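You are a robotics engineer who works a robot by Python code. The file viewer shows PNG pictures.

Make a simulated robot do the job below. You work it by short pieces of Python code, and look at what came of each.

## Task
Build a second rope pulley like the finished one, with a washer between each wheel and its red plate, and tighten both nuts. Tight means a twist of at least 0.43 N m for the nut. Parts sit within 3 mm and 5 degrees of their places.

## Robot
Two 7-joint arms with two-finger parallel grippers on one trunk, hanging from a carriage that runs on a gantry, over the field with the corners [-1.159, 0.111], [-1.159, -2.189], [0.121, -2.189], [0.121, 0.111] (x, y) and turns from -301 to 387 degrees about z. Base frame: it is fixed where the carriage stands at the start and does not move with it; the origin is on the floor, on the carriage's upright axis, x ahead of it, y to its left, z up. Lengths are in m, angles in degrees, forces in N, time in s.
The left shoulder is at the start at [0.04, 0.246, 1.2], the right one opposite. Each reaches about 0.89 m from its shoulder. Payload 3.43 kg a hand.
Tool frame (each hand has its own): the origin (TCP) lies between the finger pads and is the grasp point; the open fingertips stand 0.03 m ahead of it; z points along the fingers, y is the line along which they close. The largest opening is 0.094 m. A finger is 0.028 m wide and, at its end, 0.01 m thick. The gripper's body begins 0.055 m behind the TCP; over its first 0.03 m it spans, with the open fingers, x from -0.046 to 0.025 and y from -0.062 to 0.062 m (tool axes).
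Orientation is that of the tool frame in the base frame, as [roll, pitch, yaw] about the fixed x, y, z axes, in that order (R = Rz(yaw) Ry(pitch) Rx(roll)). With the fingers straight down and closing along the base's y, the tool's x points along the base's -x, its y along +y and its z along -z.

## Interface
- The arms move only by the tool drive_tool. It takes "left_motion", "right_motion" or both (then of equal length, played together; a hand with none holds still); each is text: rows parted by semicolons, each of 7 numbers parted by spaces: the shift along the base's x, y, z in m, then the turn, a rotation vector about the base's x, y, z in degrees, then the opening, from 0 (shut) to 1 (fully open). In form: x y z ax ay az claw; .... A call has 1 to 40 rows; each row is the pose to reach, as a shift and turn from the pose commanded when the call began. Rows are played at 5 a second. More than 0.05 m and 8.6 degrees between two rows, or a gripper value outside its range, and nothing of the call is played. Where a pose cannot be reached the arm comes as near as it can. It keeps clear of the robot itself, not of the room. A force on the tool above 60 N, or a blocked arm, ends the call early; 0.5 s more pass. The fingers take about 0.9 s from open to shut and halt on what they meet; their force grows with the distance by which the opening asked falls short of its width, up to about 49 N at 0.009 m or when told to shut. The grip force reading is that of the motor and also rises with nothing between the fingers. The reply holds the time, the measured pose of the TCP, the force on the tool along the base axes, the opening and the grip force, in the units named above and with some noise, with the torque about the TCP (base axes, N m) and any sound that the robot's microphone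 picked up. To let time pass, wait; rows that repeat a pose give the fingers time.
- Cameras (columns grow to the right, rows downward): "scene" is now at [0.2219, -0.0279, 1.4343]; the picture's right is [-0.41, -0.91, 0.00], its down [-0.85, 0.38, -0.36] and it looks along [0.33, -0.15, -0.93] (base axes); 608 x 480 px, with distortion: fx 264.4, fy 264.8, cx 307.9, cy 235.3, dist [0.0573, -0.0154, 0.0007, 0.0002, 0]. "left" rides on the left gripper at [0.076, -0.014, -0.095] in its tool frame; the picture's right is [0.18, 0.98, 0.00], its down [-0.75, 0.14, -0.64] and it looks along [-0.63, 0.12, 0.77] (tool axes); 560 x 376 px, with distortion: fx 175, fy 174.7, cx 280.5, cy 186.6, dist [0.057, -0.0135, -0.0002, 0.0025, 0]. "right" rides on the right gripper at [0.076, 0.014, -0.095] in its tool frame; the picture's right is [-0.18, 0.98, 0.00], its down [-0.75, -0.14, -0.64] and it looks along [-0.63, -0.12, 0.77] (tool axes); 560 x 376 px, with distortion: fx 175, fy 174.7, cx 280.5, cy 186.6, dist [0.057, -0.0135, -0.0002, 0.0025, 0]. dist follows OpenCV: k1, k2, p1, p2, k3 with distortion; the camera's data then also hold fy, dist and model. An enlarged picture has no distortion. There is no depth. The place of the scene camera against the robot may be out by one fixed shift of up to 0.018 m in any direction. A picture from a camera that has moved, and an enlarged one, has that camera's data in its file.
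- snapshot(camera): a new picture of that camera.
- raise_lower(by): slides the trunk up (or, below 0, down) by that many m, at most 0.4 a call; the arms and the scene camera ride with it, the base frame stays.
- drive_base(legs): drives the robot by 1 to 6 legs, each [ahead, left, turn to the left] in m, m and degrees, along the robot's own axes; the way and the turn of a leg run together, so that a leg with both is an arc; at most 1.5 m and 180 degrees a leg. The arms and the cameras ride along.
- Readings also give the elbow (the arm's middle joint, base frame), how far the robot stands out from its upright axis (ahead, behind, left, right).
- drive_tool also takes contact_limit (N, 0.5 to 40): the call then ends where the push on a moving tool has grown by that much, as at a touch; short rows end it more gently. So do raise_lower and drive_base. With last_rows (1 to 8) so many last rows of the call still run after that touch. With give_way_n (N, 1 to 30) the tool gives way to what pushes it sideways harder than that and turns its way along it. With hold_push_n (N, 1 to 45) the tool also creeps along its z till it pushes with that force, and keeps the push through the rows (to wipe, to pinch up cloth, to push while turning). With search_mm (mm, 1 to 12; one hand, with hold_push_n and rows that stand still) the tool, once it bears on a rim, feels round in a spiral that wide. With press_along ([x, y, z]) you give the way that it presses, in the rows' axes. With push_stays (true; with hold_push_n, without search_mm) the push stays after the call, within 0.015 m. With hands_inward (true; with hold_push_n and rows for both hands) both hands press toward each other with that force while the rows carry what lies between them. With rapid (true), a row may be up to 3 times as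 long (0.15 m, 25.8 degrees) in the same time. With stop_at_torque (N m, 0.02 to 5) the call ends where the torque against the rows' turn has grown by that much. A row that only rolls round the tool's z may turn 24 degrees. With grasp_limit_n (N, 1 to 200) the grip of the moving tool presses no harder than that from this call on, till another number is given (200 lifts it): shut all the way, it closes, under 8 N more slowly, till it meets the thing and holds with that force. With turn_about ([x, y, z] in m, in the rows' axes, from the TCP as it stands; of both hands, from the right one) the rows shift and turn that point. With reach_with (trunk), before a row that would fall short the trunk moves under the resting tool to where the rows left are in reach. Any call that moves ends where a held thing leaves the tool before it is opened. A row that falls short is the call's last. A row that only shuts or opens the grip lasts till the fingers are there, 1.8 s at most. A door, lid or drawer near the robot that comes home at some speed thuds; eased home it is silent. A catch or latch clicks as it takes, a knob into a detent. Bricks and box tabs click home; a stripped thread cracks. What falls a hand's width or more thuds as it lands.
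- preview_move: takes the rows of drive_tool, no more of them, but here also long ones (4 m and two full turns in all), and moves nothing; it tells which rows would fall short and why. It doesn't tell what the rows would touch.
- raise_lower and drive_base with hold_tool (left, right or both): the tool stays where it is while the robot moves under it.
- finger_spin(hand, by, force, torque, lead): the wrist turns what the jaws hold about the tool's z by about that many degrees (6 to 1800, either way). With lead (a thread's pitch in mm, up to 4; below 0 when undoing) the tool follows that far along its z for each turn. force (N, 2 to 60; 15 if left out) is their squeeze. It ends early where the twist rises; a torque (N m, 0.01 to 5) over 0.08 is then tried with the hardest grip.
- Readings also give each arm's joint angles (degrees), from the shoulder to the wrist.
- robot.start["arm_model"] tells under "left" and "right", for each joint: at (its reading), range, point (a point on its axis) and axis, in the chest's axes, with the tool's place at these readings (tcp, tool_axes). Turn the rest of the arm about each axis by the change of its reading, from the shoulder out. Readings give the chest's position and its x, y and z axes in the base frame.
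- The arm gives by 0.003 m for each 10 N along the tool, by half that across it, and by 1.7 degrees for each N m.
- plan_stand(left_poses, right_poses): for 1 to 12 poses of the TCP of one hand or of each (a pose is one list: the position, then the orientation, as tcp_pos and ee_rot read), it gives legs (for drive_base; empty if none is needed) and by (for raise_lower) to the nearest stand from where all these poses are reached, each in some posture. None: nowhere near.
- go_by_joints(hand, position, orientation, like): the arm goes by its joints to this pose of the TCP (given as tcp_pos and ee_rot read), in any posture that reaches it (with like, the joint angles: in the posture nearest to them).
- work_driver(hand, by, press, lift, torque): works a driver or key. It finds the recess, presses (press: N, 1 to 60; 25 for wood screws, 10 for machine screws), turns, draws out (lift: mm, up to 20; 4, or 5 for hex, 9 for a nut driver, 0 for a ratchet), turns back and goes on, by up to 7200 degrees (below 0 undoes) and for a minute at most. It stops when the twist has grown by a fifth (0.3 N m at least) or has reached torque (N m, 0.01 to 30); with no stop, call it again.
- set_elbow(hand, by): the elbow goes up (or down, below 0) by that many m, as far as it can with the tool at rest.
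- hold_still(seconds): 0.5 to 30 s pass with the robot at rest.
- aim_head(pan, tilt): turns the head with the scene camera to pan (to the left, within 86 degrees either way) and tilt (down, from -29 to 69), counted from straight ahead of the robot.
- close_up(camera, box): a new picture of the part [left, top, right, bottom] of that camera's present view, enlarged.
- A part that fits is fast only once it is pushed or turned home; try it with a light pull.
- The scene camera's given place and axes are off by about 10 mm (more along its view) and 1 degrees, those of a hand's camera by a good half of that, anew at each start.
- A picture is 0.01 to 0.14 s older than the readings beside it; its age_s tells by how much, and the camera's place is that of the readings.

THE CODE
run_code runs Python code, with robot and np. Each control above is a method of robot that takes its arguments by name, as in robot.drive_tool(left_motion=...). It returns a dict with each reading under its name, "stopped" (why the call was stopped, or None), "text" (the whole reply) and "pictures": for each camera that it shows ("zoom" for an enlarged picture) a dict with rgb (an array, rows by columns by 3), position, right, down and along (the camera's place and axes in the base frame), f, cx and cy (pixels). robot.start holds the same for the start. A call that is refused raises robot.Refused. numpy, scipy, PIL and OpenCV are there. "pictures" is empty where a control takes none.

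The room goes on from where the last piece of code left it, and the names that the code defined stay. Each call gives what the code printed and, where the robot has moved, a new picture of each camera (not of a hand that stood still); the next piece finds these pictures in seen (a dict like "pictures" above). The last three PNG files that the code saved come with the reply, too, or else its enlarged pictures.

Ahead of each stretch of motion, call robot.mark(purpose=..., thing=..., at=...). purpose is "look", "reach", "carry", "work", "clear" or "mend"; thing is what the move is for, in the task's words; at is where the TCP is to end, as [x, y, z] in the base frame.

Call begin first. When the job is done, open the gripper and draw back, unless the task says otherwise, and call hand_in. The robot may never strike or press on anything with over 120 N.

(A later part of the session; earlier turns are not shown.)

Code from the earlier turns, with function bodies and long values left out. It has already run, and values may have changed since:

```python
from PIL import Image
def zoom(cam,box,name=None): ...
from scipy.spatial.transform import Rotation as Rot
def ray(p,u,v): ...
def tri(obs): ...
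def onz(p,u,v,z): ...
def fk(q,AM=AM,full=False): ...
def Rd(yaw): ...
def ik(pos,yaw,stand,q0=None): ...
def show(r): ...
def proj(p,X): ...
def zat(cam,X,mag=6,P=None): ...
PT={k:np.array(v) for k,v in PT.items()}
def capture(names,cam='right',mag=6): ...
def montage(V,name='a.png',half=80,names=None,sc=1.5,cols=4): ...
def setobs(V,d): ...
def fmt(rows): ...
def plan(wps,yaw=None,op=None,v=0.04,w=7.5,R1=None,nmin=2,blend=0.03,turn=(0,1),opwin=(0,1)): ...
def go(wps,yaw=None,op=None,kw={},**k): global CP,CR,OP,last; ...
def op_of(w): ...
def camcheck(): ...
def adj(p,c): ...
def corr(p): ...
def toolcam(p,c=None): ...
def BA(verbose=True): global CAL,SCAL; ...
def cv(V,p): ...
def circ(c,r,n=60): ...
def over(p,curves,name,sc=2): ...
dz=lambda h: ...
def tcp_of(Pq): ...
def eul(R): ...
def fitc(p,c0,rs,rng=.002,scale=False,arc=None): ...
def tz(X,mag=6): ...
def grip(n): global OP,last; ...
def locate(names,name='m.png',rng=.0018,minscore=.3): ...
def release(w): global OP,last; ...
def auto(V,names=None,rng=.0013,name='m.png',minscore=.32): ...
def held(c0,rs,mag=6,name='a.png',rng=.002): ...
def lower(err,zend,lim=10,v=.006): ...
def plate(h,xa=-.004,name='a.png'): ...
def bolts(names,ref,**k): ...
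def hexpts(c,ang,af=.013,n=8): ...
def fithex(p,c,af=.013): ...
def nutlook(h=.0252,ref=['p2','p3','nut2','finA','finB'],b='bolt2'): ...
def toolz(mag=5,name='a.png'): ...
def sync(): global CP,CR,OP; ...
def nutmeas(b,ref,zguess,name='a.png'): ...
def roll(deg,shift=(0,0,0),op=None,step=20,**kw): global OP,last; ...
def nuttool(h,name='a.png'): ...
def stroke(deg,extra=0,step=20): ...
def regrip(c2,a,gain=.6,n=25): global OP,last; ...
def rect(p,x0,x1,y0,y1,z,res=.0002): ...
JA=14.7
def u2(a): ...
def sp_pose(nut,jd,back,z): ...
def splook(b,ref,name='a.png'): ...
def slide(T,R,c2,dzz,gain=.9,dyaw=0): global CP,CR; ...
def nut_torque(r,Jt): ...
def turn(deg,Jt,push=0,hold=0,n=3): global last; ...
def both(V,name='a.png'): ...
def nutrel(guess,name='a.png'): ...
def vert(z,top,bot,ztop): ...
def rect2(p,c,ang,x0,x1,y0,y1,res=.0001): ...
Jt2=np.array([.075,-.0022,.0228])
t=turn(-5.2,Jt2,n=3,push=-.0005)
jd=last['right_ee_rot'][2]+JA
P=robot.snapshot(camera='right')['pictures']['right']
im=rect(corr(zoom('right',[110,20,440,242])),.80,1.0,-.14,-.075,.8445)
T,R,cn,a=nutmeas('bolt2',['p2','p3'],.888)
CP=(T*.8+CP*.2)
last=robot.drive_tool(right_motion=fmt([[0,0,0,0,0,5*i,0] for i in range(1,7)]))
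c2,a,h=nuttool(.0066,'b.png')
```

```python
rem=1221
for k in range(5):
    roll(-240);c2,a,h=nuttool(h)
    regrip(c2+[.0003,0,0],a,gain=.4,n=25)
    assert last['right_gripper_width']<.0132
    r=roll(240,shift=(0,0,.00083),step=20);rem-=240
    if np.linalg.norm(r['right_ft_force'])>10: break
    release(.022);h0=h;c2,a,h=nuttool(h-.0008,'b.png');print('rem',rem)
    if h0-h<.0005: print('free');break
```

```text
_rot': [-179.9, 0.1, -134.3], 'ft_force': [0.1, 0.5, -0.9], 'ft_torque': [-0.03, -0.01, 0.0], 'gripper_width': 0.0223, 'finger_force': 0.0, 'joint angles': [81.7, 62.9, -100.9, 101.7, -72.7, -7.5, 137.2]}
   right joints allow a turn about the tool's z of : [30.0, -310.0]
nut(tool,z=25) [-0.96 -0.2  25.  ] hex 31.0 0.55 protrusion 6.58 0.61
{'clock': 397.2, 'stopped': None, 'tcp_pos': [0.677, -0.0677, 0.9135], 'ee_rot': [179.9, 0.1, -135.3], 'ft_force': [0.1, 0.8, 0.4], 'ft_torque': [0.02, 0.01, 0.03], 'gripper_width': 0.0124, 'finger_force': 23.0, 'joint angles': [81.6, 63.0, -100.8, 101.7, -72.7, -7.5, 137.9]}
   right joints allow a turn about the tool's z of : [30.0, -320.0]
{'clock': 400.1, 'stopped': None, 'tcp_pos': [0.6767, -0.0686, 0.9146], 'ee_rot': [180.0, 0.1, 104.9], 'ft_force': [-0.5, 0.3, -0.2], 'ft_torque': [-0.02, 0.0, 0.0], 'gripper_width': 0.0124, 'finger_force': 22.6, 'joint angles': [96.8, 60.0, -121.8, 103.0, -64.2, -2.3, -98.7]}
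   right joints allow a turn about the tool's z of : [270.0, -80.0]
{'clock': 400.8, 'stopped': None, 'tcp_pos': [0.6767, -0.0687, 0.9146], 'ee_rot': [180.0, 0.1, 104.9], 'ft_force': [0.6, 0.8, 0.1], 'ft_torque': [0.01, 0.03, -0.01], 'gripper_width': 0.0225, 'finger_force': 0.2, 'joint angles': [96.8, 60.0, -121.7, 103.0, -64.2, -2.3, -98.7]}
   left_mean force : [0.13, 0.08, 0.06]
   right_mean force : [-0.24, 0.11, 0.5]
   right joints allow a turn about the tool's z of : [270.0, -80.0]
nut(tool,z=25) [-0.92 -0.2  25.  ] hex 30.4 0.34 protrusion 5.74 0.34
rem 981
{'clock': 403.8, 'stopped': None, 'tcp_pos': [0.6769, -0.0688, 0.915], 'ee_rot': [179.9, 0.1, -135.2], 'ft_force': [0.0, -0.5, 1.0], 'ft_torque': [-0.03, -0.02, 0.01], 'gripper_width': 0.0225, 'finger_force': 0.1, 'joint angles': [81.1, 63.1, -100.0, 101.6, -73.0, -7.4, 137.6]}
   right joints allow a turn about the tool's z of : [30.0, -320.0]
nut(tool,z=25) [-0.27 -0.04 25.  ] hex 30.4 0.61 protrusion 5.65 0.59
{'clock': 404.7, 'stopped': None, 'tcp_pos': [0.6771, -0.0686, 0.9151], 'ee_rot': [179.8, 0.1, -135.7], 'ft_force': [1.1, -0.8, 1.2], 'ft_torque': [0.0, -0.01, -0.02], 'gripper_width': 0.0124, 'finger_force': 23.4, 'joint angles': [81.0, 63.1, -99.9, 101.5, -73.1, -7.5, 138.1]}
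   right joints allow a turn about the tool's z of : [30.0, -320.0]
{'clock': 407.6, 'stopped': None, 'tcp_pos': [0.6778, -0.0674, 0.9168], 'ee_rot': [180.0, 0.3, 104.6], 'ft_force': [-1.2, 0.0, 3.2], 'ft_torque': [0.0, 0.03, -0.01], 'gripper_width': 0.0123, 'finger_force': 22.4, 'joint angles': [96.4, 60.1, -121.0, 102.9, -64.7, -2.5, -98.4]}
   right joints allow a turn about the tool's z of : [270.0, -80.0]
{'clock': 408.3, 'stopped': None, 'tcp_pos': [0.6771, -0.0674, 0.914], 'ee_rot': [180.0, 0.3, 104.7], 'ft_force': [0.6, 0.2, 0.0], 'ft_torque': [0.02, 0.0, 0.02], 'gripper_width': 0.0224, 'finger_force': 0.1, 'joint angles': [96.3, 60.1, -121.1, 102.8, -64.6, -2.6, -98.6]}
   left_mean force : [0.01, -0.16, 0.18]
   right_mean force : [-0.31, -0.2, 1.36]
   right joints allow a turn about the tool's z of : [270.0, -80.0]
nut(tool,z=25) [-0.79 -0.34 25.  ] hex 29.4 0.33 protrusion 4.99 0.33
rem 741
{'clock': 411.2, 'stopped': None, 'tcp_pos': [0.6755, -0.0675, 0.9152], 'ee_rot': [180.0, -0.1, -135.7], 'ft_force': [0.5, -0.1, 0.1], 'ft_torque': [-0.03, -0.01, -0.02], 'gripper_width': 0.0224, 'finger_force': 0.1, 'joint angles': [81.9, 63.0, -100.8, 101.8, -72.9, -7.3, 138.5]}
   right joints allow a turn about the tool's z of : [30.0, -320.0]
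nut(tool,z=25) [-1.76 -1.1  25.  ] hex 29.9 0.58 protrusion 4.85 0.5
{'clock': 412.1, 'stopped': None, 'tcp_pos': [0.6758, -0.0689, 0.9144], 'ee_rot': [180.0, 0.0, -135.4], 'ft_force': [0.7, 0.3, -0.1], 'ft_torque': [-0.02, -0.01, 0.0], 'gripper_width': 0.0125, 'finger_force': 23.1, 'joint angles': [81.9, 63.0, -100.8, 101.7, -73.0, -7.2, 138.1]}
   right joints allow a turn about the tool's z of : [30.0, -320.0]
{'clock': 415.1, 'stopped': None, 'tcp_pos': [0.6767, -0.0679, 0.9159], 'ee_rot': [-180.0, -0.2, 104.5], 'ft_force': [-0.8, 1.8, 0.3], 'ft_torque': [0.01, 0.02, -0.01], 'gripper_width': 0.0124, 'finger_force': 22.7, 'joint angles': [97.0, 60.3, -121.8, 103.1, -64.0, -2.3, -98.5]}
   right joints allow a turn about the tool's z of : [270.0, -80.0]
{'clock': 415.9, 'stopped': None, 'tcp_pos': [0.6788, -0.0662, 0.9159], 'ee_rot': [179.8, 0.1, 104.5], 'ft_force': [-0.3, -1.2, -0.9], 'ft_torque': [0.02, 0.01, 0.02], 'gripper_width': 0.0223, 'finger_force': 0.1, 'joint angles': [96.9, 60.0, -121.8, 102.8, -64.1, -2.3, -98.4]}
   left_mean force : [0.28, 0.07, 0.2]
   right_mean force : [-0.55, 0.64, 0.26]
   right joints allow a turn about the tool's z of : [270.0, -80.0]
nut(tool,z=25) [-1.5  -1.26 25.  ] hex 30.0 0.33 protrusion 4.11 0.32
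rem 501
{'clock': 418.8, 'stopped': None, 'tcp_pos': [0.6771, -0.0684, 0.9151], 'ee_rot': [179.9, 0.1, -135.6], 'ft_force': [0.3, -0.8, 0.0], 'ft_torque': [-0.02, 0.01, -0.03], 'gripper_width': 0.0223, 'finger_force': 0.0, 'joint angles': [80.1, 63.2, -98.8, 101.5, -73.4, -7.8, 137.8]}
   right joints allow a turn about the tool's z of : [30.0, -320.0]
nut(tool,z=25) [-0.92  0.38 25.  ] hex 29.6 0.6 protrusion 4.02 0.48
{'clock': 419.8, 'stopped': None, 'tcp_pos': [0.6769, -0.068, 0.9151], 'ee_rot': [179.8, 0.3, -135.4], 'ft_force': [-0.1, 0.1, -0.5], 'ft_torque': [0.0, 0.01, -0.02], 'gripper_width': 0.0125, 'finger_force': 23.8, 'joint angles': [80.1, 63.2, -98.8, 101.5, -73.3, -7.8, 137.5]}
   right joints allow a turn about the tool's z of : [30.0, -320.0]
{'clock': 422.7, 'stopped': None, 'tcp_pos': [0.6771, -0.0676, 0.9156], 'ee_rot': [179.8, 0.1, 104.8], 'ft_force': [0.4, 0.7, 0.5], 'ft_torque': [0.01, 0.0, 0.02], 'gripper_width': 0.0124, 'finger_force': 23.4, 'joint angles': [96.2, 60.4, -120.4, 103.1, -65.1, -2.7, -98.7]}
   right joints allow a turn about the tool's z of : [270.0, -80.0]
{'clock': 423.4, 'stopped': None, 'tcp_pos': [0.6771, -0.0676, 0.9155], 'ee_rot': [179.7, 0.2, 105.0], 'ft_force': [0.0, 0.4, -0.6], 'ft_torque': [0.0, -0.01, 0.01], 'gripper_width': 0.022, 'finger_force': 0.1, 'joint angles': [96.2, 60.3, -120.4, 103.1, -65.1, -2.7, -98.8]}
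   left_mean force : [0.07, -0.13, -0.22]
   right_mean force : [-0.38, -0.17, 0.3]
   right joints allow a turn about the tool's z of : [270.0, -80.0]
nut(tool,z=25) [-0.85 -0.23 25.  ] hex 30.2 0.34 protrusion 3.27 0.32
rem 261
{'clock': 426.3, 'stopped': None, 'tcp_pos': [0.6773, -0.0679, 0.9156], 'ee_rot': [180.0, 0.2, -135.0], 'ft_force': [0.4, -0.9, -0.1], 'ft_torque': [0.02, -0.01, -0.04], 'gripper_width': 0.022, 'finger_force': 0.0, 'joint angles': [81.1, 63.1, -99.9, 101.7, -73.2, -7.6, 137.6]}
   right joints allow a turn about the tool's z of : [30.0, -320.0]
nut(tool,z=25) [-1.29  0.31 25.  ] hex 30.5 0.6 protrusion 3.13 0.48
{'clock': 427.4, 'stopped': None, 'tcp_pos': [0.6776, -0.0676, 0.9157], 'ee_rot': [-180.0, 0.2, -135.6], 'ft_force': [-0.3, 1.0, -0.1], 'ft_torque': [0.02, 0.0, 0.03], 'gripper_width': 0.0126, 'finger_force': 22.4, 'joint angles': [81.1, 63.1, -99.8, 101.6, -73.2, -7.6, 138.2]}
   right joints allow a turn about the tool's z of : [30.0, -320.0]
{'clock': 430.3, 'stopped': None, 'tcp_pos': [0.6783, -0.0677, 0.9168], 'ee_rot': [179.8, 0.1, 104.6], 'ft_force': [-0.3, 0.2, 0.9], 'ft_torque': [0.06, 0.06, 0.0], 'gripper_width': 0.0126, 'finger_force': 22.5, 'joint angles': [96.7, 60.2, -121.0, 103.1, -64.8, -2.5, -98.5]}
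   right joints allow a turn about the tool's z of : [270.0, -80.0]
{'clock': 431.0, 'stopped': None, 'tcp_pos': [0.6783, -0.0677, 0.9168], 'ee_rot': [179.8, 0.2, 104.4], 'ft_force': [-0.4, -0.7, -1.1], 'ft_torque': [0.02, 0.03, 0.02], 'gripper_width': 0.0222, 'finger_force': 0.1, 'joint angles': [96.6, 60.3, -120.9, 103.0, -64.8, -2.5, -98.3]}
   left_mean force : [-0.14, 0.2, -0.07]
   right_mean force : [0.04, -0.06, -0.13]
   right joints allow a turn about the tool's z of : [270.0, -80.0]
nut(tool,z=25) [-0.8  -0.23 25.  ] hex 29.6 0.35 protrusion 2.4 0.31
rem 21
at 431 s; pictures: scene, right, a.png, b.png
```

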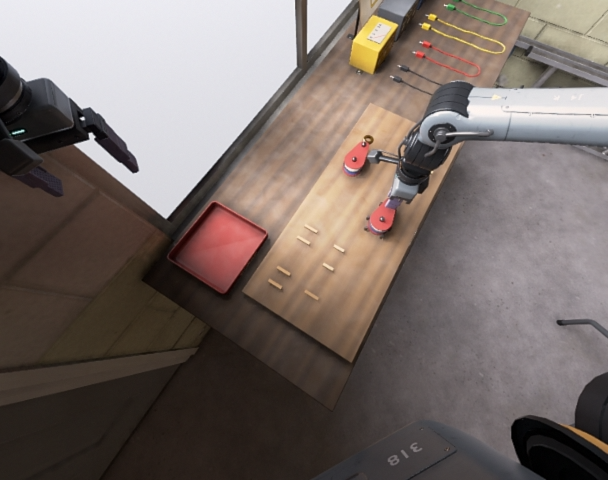

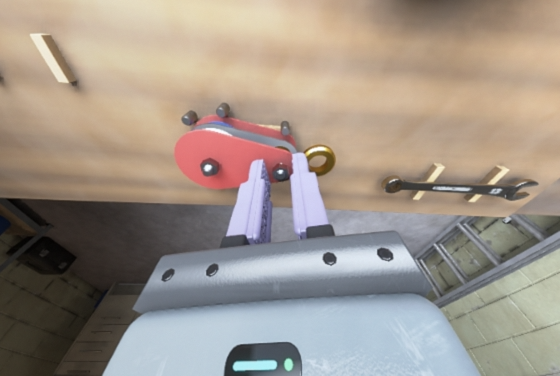

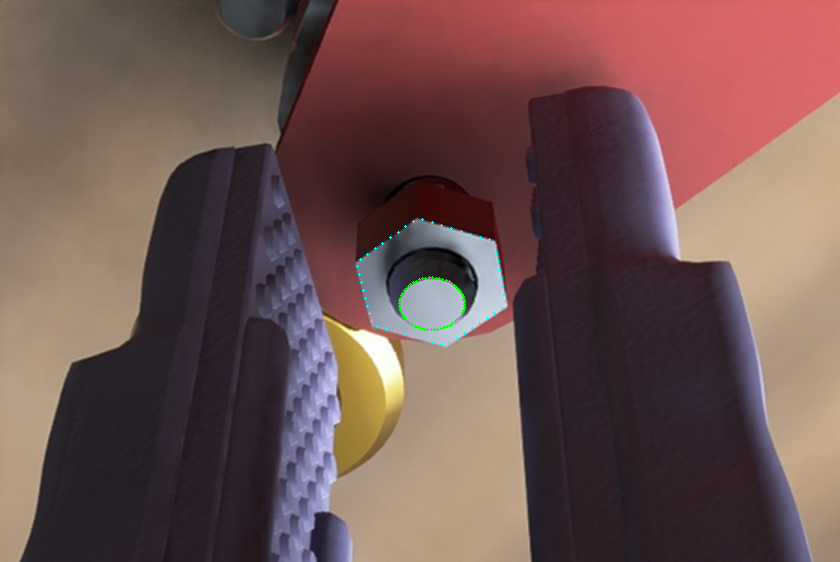

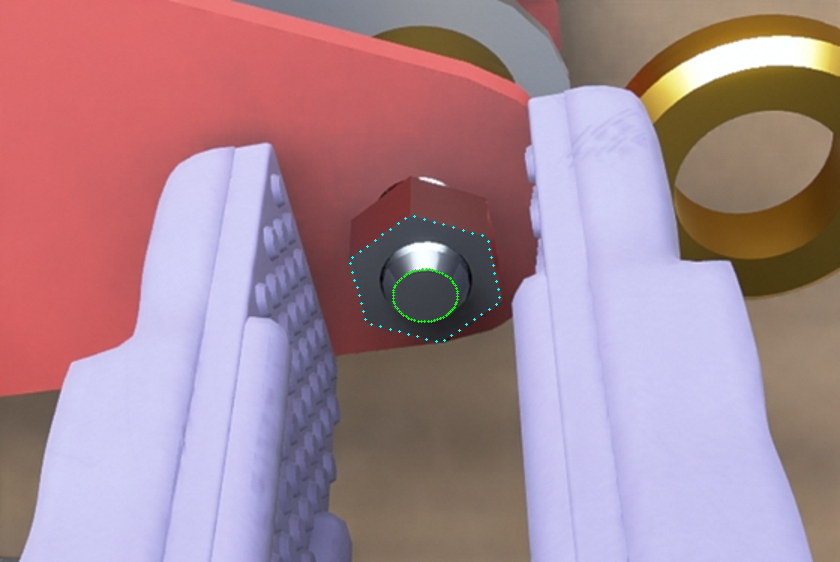

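```python
roll(-240);c2,a,h=nuttool(h)
regrip(c2+[.0007,0,0],a,gain=.4,n=25)
r=roll(240,shift=(0,0,.0009),step=20);rem-=240
c2,a,h=nuttool(h-.0008,'b.png')
last=robot.drive_tool(right_motion=fmt([[0,0,.001*i,0,0,0,0] for i in (1,2,2.5)]),contact_limit=2.5);show(last)
z=toolz(6)
```

```text
{'clock': 433.9, 'stopped': None, 'tcp_pos': [0.6783, -0.0682, 0.9171], 'ee_rot': [179.6, 0.4, -135.7], 'ft_force': [0.6, -0.4, -0.6], 'ft_torque': [0.04, -0.03, 0.0], 'gripper_width': 0.0222, 'finger_force': 0.0, 'joint angles': [79.7, 63.4, -97.7, 101.6, -73.8, -8.0, 137.8]}
   right joints allow a turn about the tool's z of : [30.0, -320.0]
nut(tool,z=25) [-1.21  0.4  25.  ] hex 29.8 0.61 protrusion 2.3 0.48
{'clock': 434.9, 'stopped': None, 'tcp_pos': [0.6781, -0.068, 0.9171], 'ee_rot': [179.7, 0.3, -135.3], 'ft_force': [1.1, -1.3, -0.1], 'ft_torque': [-0.01, 0.01, 0.0], 'gripper_width': 0.0124, 'finger_force': 24.0, 'joint angles': [79.7, 63.4, -97.8, 101.7, -73.8, -7.9, 137.5]}
   right joints allow a turn about the tool's z of : [30.0, -320.0]
{'clock': 437.8, 'stopped': None, 'tcp_pos': [0.6779, -0.067, 0.9192], 'ee_rot': [179.8, 0.1, 104.7], 'ft_force': [-0.4, 0.2, 0.1], 'ft_torque': [0.02, 0.05, 0.03], 'gripper_width': 0.0124, 'finger_force': 23.3, 'joint angles': [96.1, 60.4, -120.0, 103.0, -65.4, -2.7, -98.6]}
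   right joints allow a turn about the tool's z of : [270.0, -80.0]
nut(tool,z=25) [ 2.1  -1.59 25.  ] hex 16.3 0.31 protrusion 2.56 0.26
{'clock': 438.6, 'stopped': None, 'tcp_pos': [0.6779, -0.0673, 0.9207], 'ee_rot': [179.8, 0.1, 104.5], 'ft_force': [-0.3, 0.9, 0.0], 'ft_torque': [0.06, 0.02, 0.02], 'gripper_width': 0.0124, 'finger_force': 23.3, 'joint angles': [96.3, 60.6, -119.9, 103.2, -65.7, -2.6, -98.5]}
   right joints allow a turn about the tool's z of : [270.0, -80.0]
at 439 s; pictures: scene, right, b.png, a.png
```

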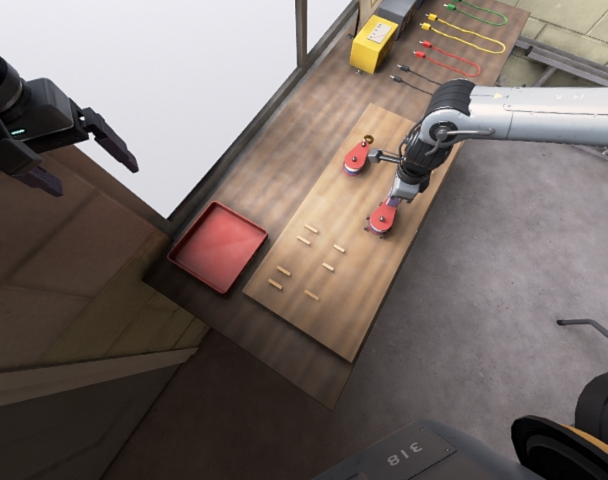

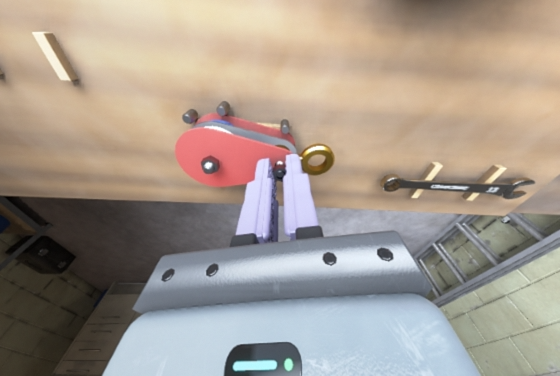

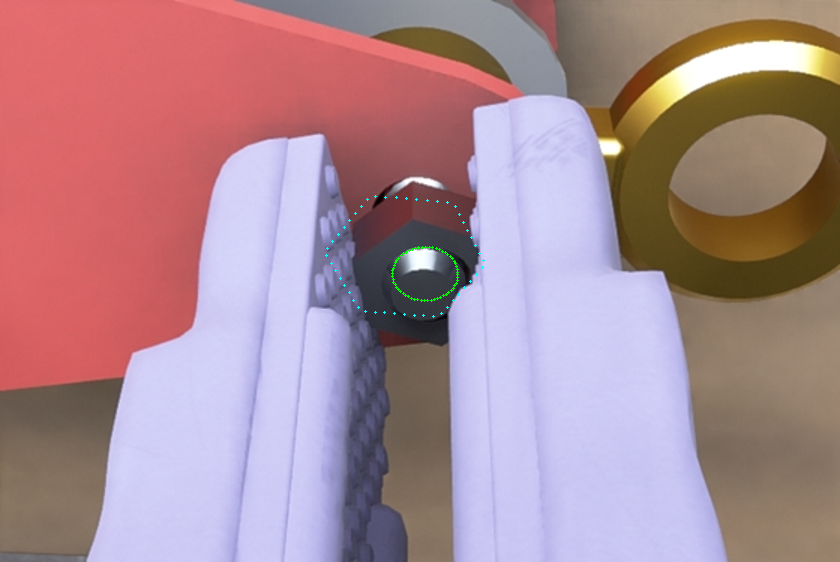

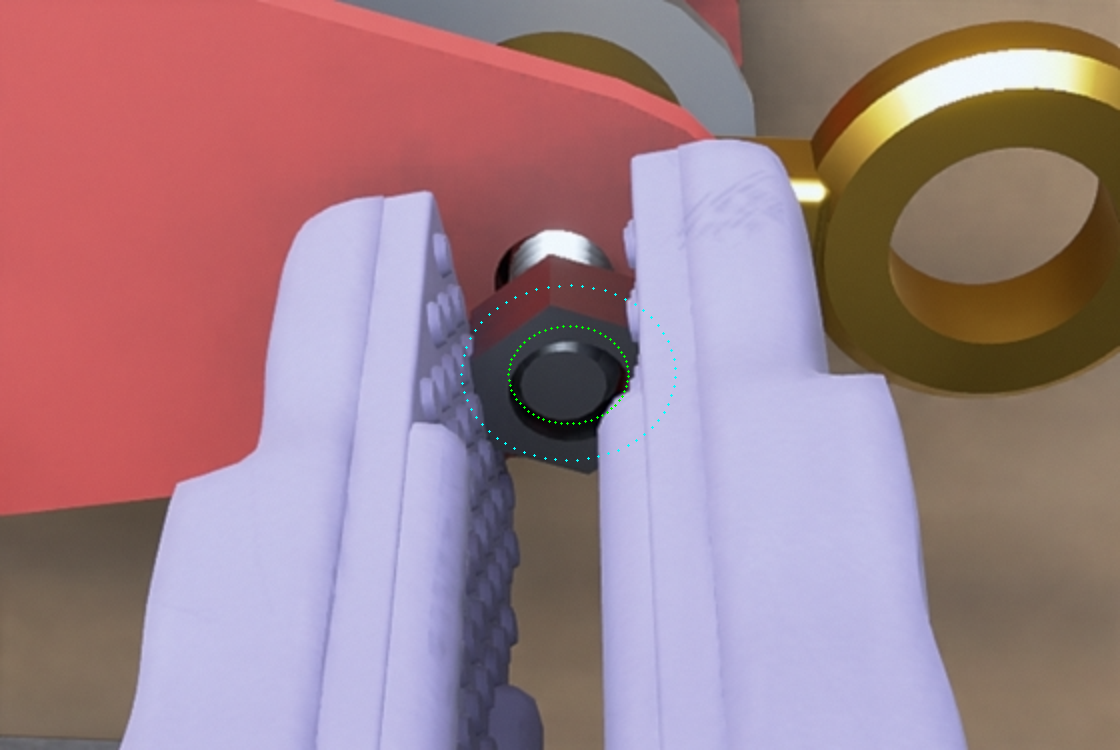

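```python
last=robot.drive_tool(right_motion=fmt([[0,0,-.001,0,0,0,0],[0,0,-.0018,0,0,0,0]]),contact_limit=2);show(last)
release(.022);c2,a,h=nuttool(.0017)
```

```text
{'clock': 439.1, 'stopped': None, 'tcp_pos': [0.6773, -0.0657, 0.9203], 'ee_rot': [179.8, 0.2, 104.5], 'ft_force': [-0.1, -0.6, 0.0], 'ft_torque': [-0.02, -0.01, -0.01], 'gripper_width': 0.0124, 'finger_force': 23.7, 'joint angles': [96.1, 60.4, -119.8, 103.1, -65.6, -2.7, -98.4]}
   right joints allow a turn about the tool's z of : [270.0, -80.0]
{'clock': 439.9, 'stopped': None, 'tcp_pos': [0.6773, -0.0657, 0.9203], 'ee_rot': [179.8, 0.2, 104.5], 'ft_force': [-0.1, 0.8, 0.0], 'ft_torque': [-0.02, -0.01, 0.0], 'gripper_width': 0.0224, 'finger_force': 0.0, 'joint angles': [96.1, 60.4, -119.8, 103.1, -65.6, -2.7, -98.4]}
   left_mean force : [-0.27, 0.04, -0.06]
   right_mean force : [-0.2, -0.01, -0.06]
   right joints allow a turn about the tool's z of : [270.0, -80.0]
nut(tool,z=25) [-0.38 -0.05 25.  ] hex 30.2 0.36 protrusion 2.71 0.32
at 440 s; pictures: scene, right, a.png
```

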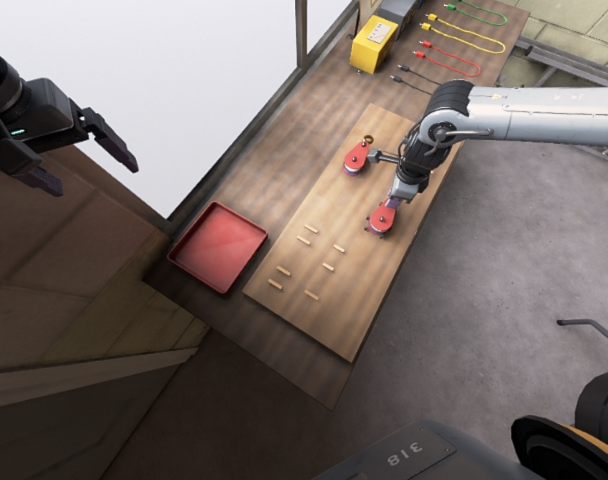

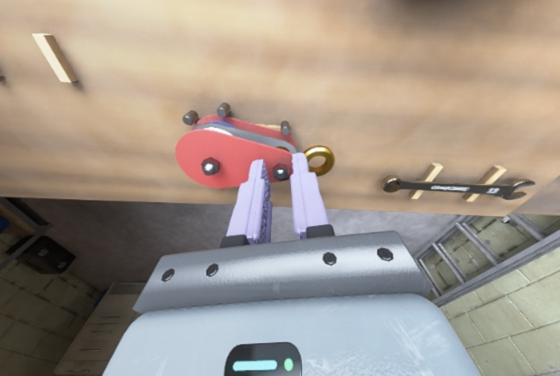

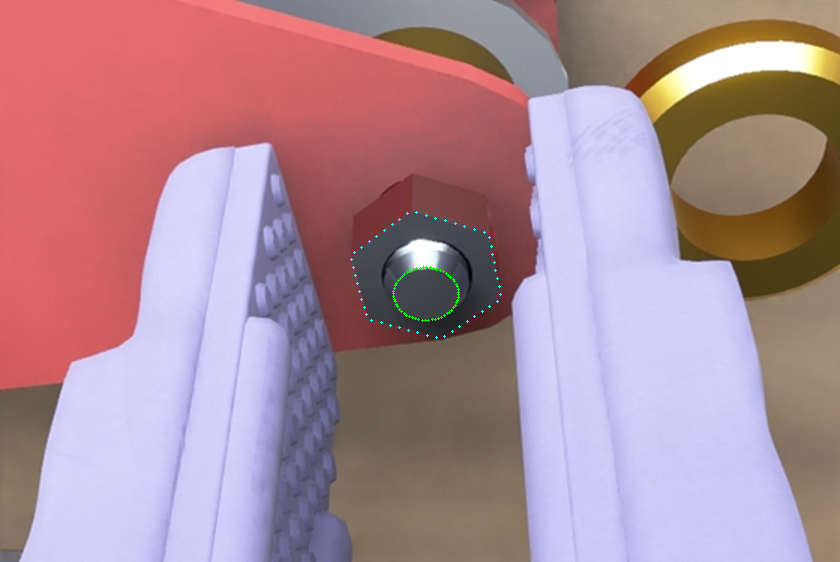

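```python
last=robot.drive_tool(right_motion=fmt([[0,-.0008,-.0025,0,0,0,op_of(.019)],[0,-.0008,-.0028,0,0,0,op_of(.019)],[0,-.0008,-.0028,0,0,0,0]]),grasp_limit_n=25);OP=0;show(last)
r=roll(60,shift=(0,0,.0004),step=15);rem-=60
z1=tz([0,0,.025],6)
last=robot.drive_tool(right_motion=fmt([[0,0,.001*i,0,0,0,0] for i in (1,2,3)]),contact_limit=2.5);show(last)
z2=tz([0,0,.025],6)
def crop(z): return np.array(Image.fromarray(z['rgb']).crop((180,90,380,290)).resize((600,600),Image.BICUBIC))
Image.fromarray(np.hstack([crop(z1),crop(z2)])).save('a.png')
```

```text
{'clock': 441.1, 'stopped': None, 'tcp_pos': [0.6783, -0.0677, 0.9165], 'ee_rot': [179.8, 0.2, 104.5], 'ft_force': [-0.6, 0.2, 0.7], 'ft_torque': [-0.02, 0.02, 0.0], 'gripper_width': 0.0122, 'finger_force': 24.1, 'joint angles': [95.8, 60.4, -119.9, 102.8, -65.2, -2.8, -98.6]}
   right joints allow a turn about the tool's z of : [270.0, -80.0]
{'clock': 442.4, 'stopped': None, 'tcp_pos': [0.6782, -0.0677, 0.9165], 'ee_rot': [-179.9, 0.0, 164.6], 'ft_force': [-0.3, 0.3, 0.3], 'ft_torque': [-0.04, 0.0, -0.02], 'gripper_width': 0.0122, 'finger_force': 23.6, 'joint angles': [98.3, 59.8, -123.4, 103.1, -63.5, -1.6, -158.2]}
   right joints allow a turn about the tool's z of : [330.0, -20.0]
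{'clock': 443.3, 'stopped': None, 'tcp_pos': [0.6775, -0.0685, 0.9189], 'ee_rot': [179.9, 0.1, 164.6], 'ft_force': [-0.3, -0.1, -0.1], 'ft_torque': [0.0, -0.01, -0.03], 'gripper_width': 0.0122, 'finger_force': 23.1, 'joint angles': [98.7, 60.1, -123.2, 103.6, -63.9, -1.7, -158.1]}
   right joints allow a turn about the tool's z of : [330.0, -20.0]
at 443 s; pictures: scene, right, a.png
```

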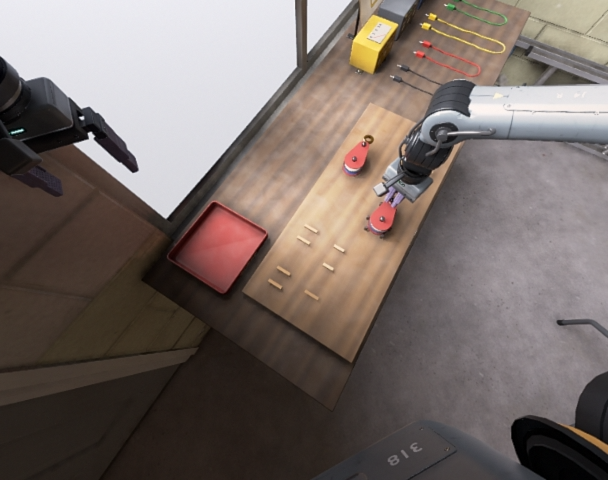

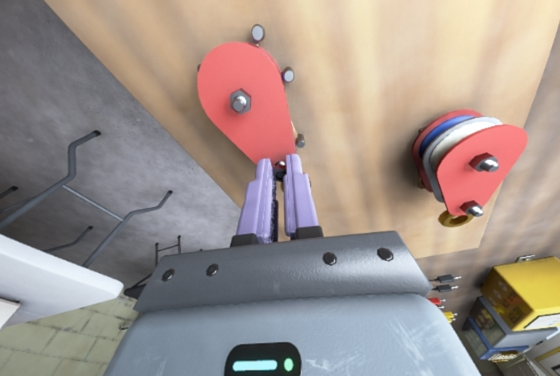

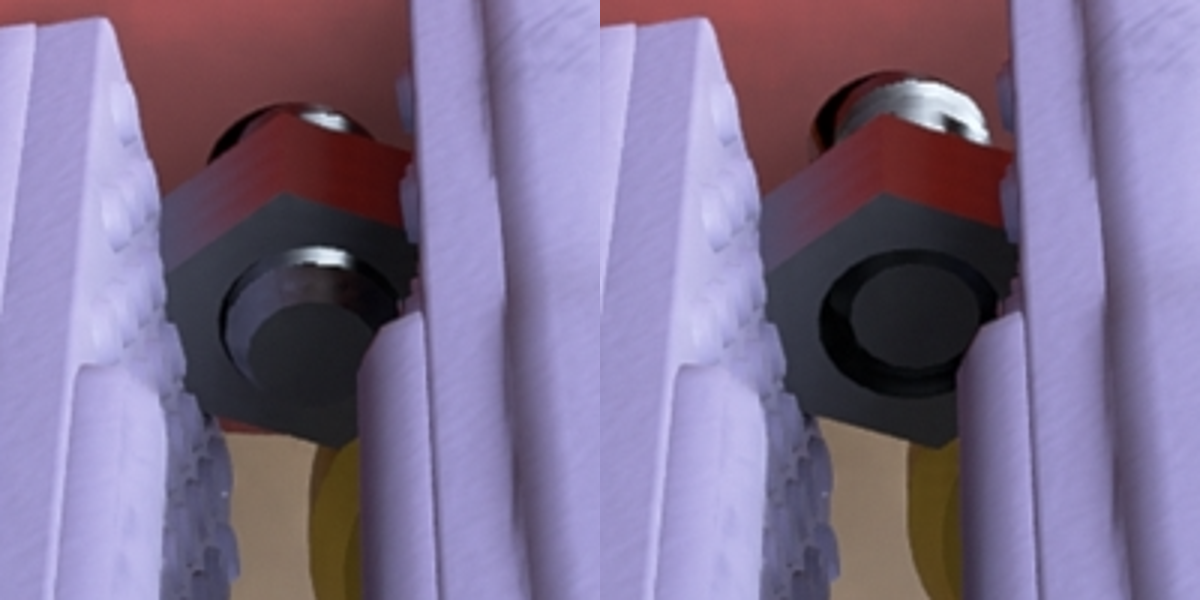

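```python
import inspect
print(CP,OP)
print(last['text'])
r=robot.snapshot(camera='right')
from PIL import Image
Image.fromarray(r['pictures']['right']['rgb']).save('r.png')
r=robot.snapshot(camera='scene')
Image.fromarray(r['pictures']['scene']['rgb']).save('s.png')
```

```text
[ 0.6761 -0.0694  0.9137] 0
clock: 443.3
left_tcp_pos: [0.2988, 0.3405, 1.2064]
left_ee_rot: [-179.9, -0.2, -125.2]
left_ft_force: [-0.1, -0.7, 0.0]
left_ft_torque: [-0.03, 0.02, -0.01]
left_gripper_width: 0.0942
left_finger_force: 0.1
left_joint angles: [124.3, 21.3, -116.6, 80.5, -83.3, 33.3, 143.6]
left_elbow: [0.0199, 0.2484, 1.4715]
right_tcp_pos: [0.6775, -0.0685, 0.9189]
right_ee_rot: [179.9, 0.1, 164.6]
right_ft_force: [-0.3, -0.1, -0.1]
right_ft_torque: [0.0, -0.01, -0.03]
right_gripper_width: 0.0122
right_finger_force: 23.1
right_joint angles: [98.7, 60.1, -123.2, 103.6, -63.9, -1.7, -158.1]
right_elbow: [0.681, -0.3271, 1.3134]
right joints allow a turn about the tool's z of: [330.0, -20.0]
trunk travel left (down, up): [-0.614, 0.167]
robot x, y, heading: [0.1158, -0.2086, 54.8]
stands out: [0.608, 0.094, 0.425, 0.607]
chest position: [0.1161, -0.2096, 1.3016]
chest axes: [[0.5775, 0.8164, 0.0], [-0.8164, 0.5775, 0.0], [0.0, 0.0, 1.0]]
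head pan, tilt: [-24.3, 68.8]
at 443 s; pictures: r.png, s.png
```

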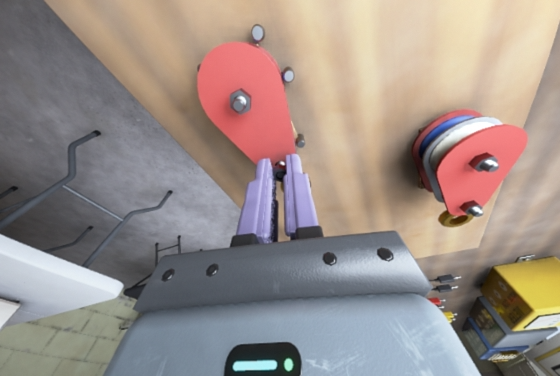

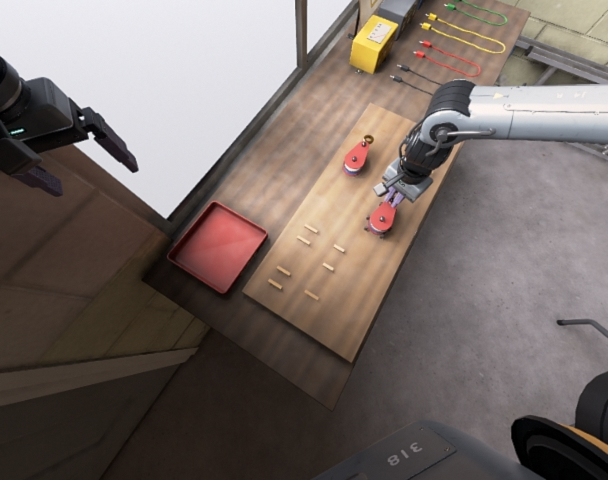

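```python
out=toolz()
print(type(out))
import dis
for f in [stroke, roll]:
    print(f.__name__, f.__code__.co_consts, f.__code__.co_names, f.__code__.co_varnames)
```

```text
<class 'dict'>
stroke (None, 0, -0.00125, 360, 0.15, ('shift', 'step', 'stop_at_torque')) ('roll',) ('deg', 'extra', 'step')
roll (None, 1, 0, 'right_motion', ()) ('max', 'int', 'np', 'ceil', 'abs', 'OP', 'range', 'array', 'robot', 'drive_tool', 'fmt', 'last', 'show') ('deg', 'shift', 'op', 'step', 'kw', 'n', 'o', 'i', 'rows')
at 443 s; pictures: a.png
```

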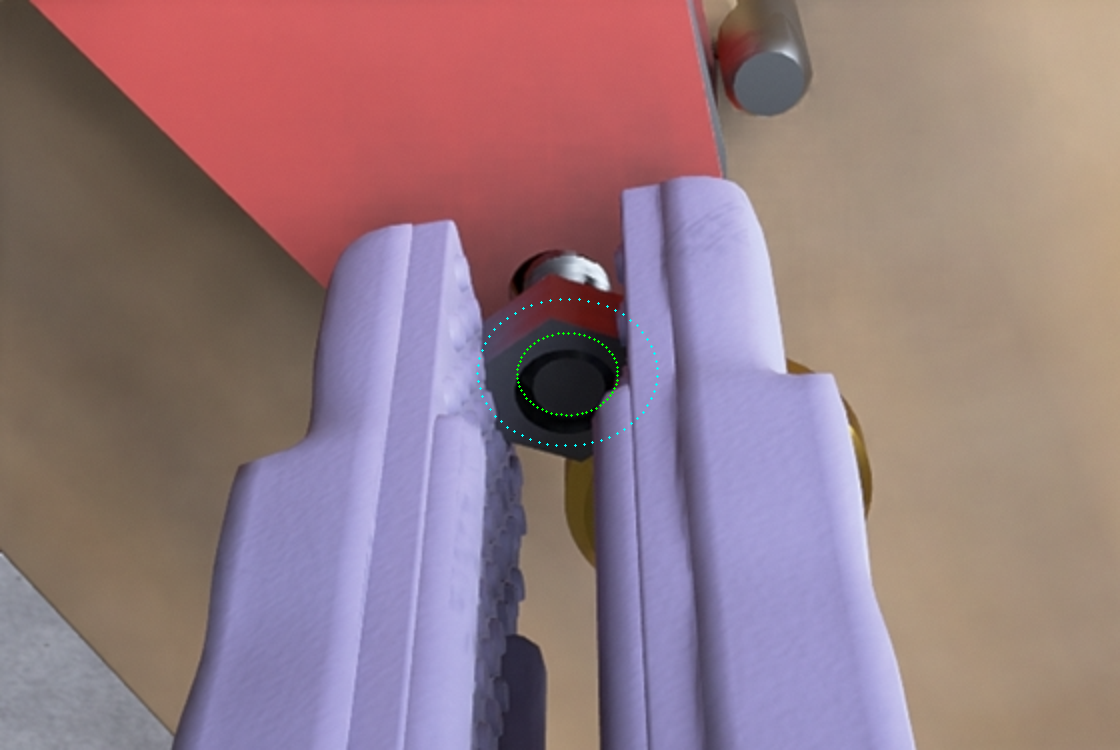

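```python
robot.mark(purpose='mend',thing="nut of the eye's bolt",at=[0.6775,-0.0685,0.9165])
OP=0
rows=';'.join('0 0 %.5f 0 0 0 0'%(-0.00025*(i+1)) for i in range(16))
last=robot.drive_tool(right_motion=rows,contact_limit=1.5)
print(last['stopped'],last['right_tcp_pos'],last['right_ft_force'],last['right_ft_torque'])
print([l for l in last['text'].split('\n') if 'ound' in l or 'mean' in l])
out=toolz()
```

```text
stopped in row 16 (right hand): the force on the tool changed by as much as was asked; the commanded pose now lies on the row's line, as far along as the tool got [0.6774, -0.0671, 0.9157] [-0.3, 0.2, 0.8] [-0.01, 0.01, 0.01]
[]
at 447 s; pictures: scene, right, a.png
```

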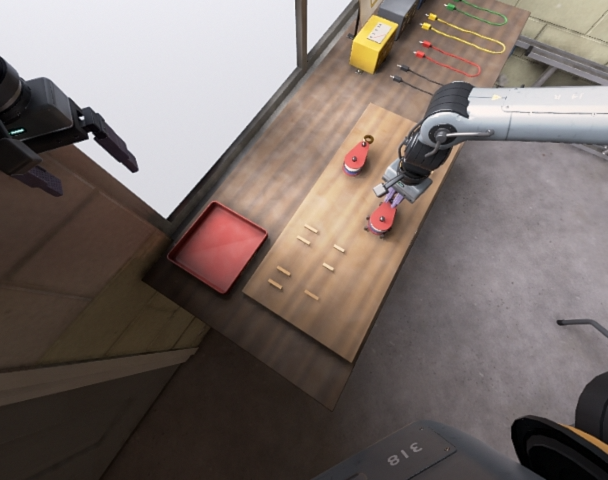

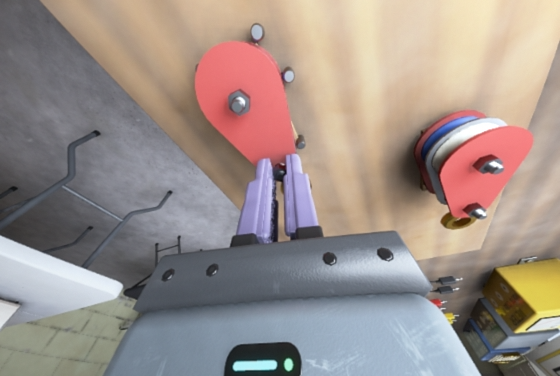

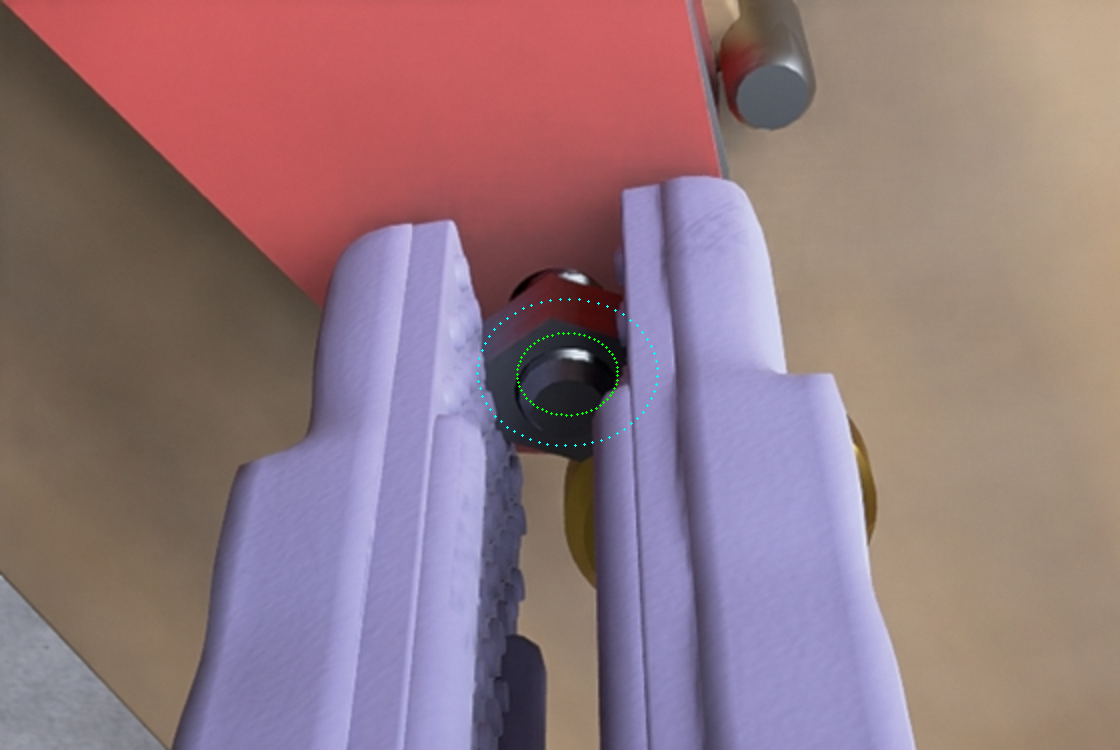

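```python
rows=';'.join('0 0 %.5f 0 0 0 0'%(0.0003*(i+1)) for i in range(5))+';0 0 0.0015 0 0 0 0;0 0 0.0015 0 0 0 0'
last=robot.drive_tool(right_motion=rows)
print(last['stopped'],last['right_tcp_pos'],last['right_ft_force'],last['right_ft_torque'])
print([l for l in last['text'].split('\n') if 'ound' in l or 'mean' in l])
out=toolz()
```

```text
None [0.6779, -0.0677, 0.9181] [0.4, -0.6, 0.2] [-0.06, 0.02, 0.02]
['left_mean force: [0.43, 0.03, -0.1]', 'right_mean force: [0.14, 0.29, -0.44]']
at 449 s; pictures: scene, a.png
```

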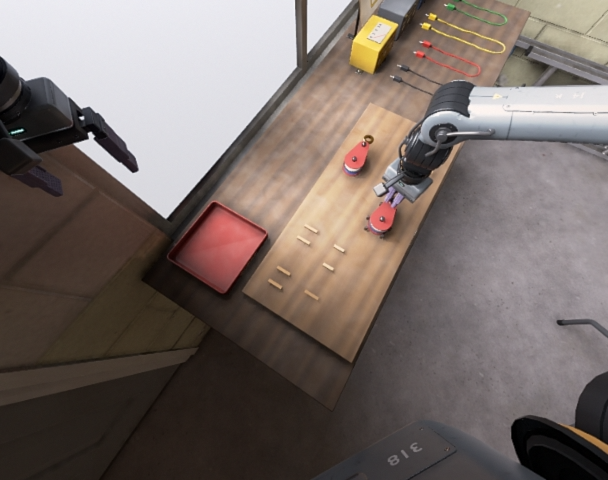

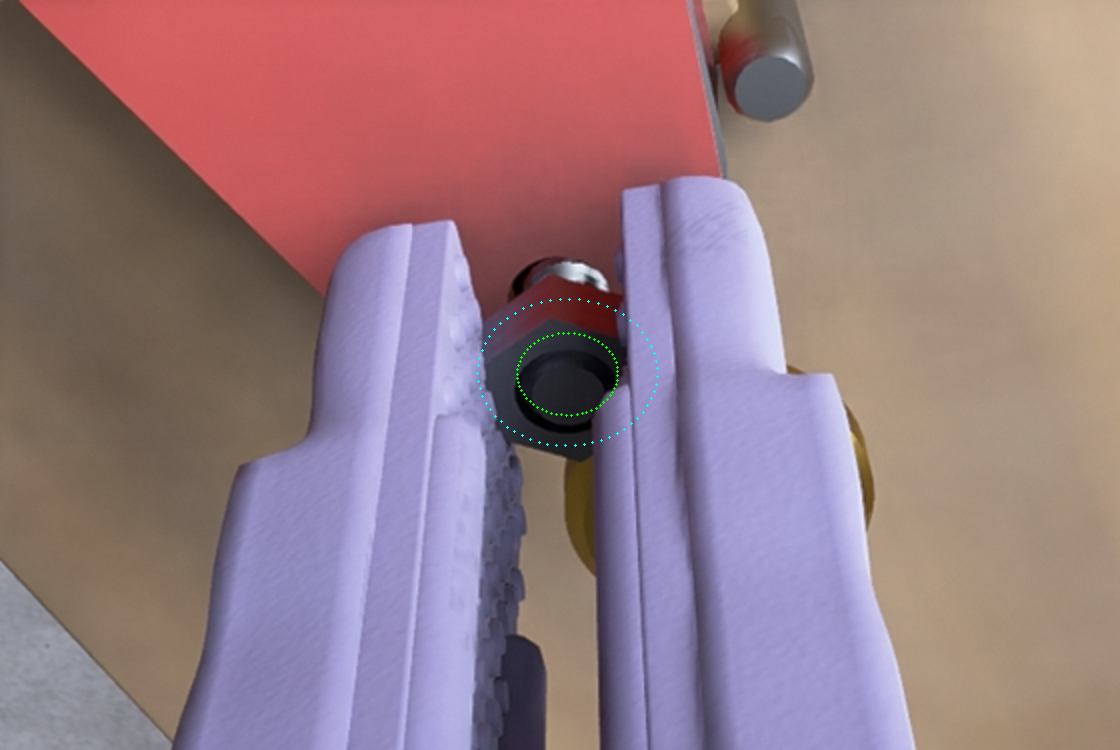

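```python
rows='0 0 -0.0003 0 0 0 0;0 0 -0.0007 0 0 0 0;0 0 -0.0007 0 0 0 0'
last=robot.drive_tool(right_motion=rows)
print(last['stopped'],last['right_tcp_pos'],last['right_ft_force'],last['right_ft_torque'])
out=toolz(name='a.png')
stroke(100)
print([l for l in last['text'].split('\n') if 'ound' in l or 'mean' in l])
out=toolz(name='b.png')
```

```text
None [0.678, -0.0677, 0.918] [-0.5, -0.2, -0.6] [0.01, -0.01, 0.03]
{'clock': 450.9, 'stopped': None, 'tcp_pos': [0.6777, -0.0683, 0.9162], 'ee_rot': [179.9, 0.1, 64.6], 'ft_force': [0.3, 0.5, -3.5], 'ft_torque': [0.02, 0.02, -0.01], 'gripper_width': 0.0122, 'finger_force': 23.7, 'joint angles': [90.0, 61.9, -111.6, 102.4, -69.0, -4.5, -60.3]}
   right joints allow a turn about the tool's z of : [230.0, -120.0]
[]
at 451 s; pictures: scene, right, a.png, b.png
```

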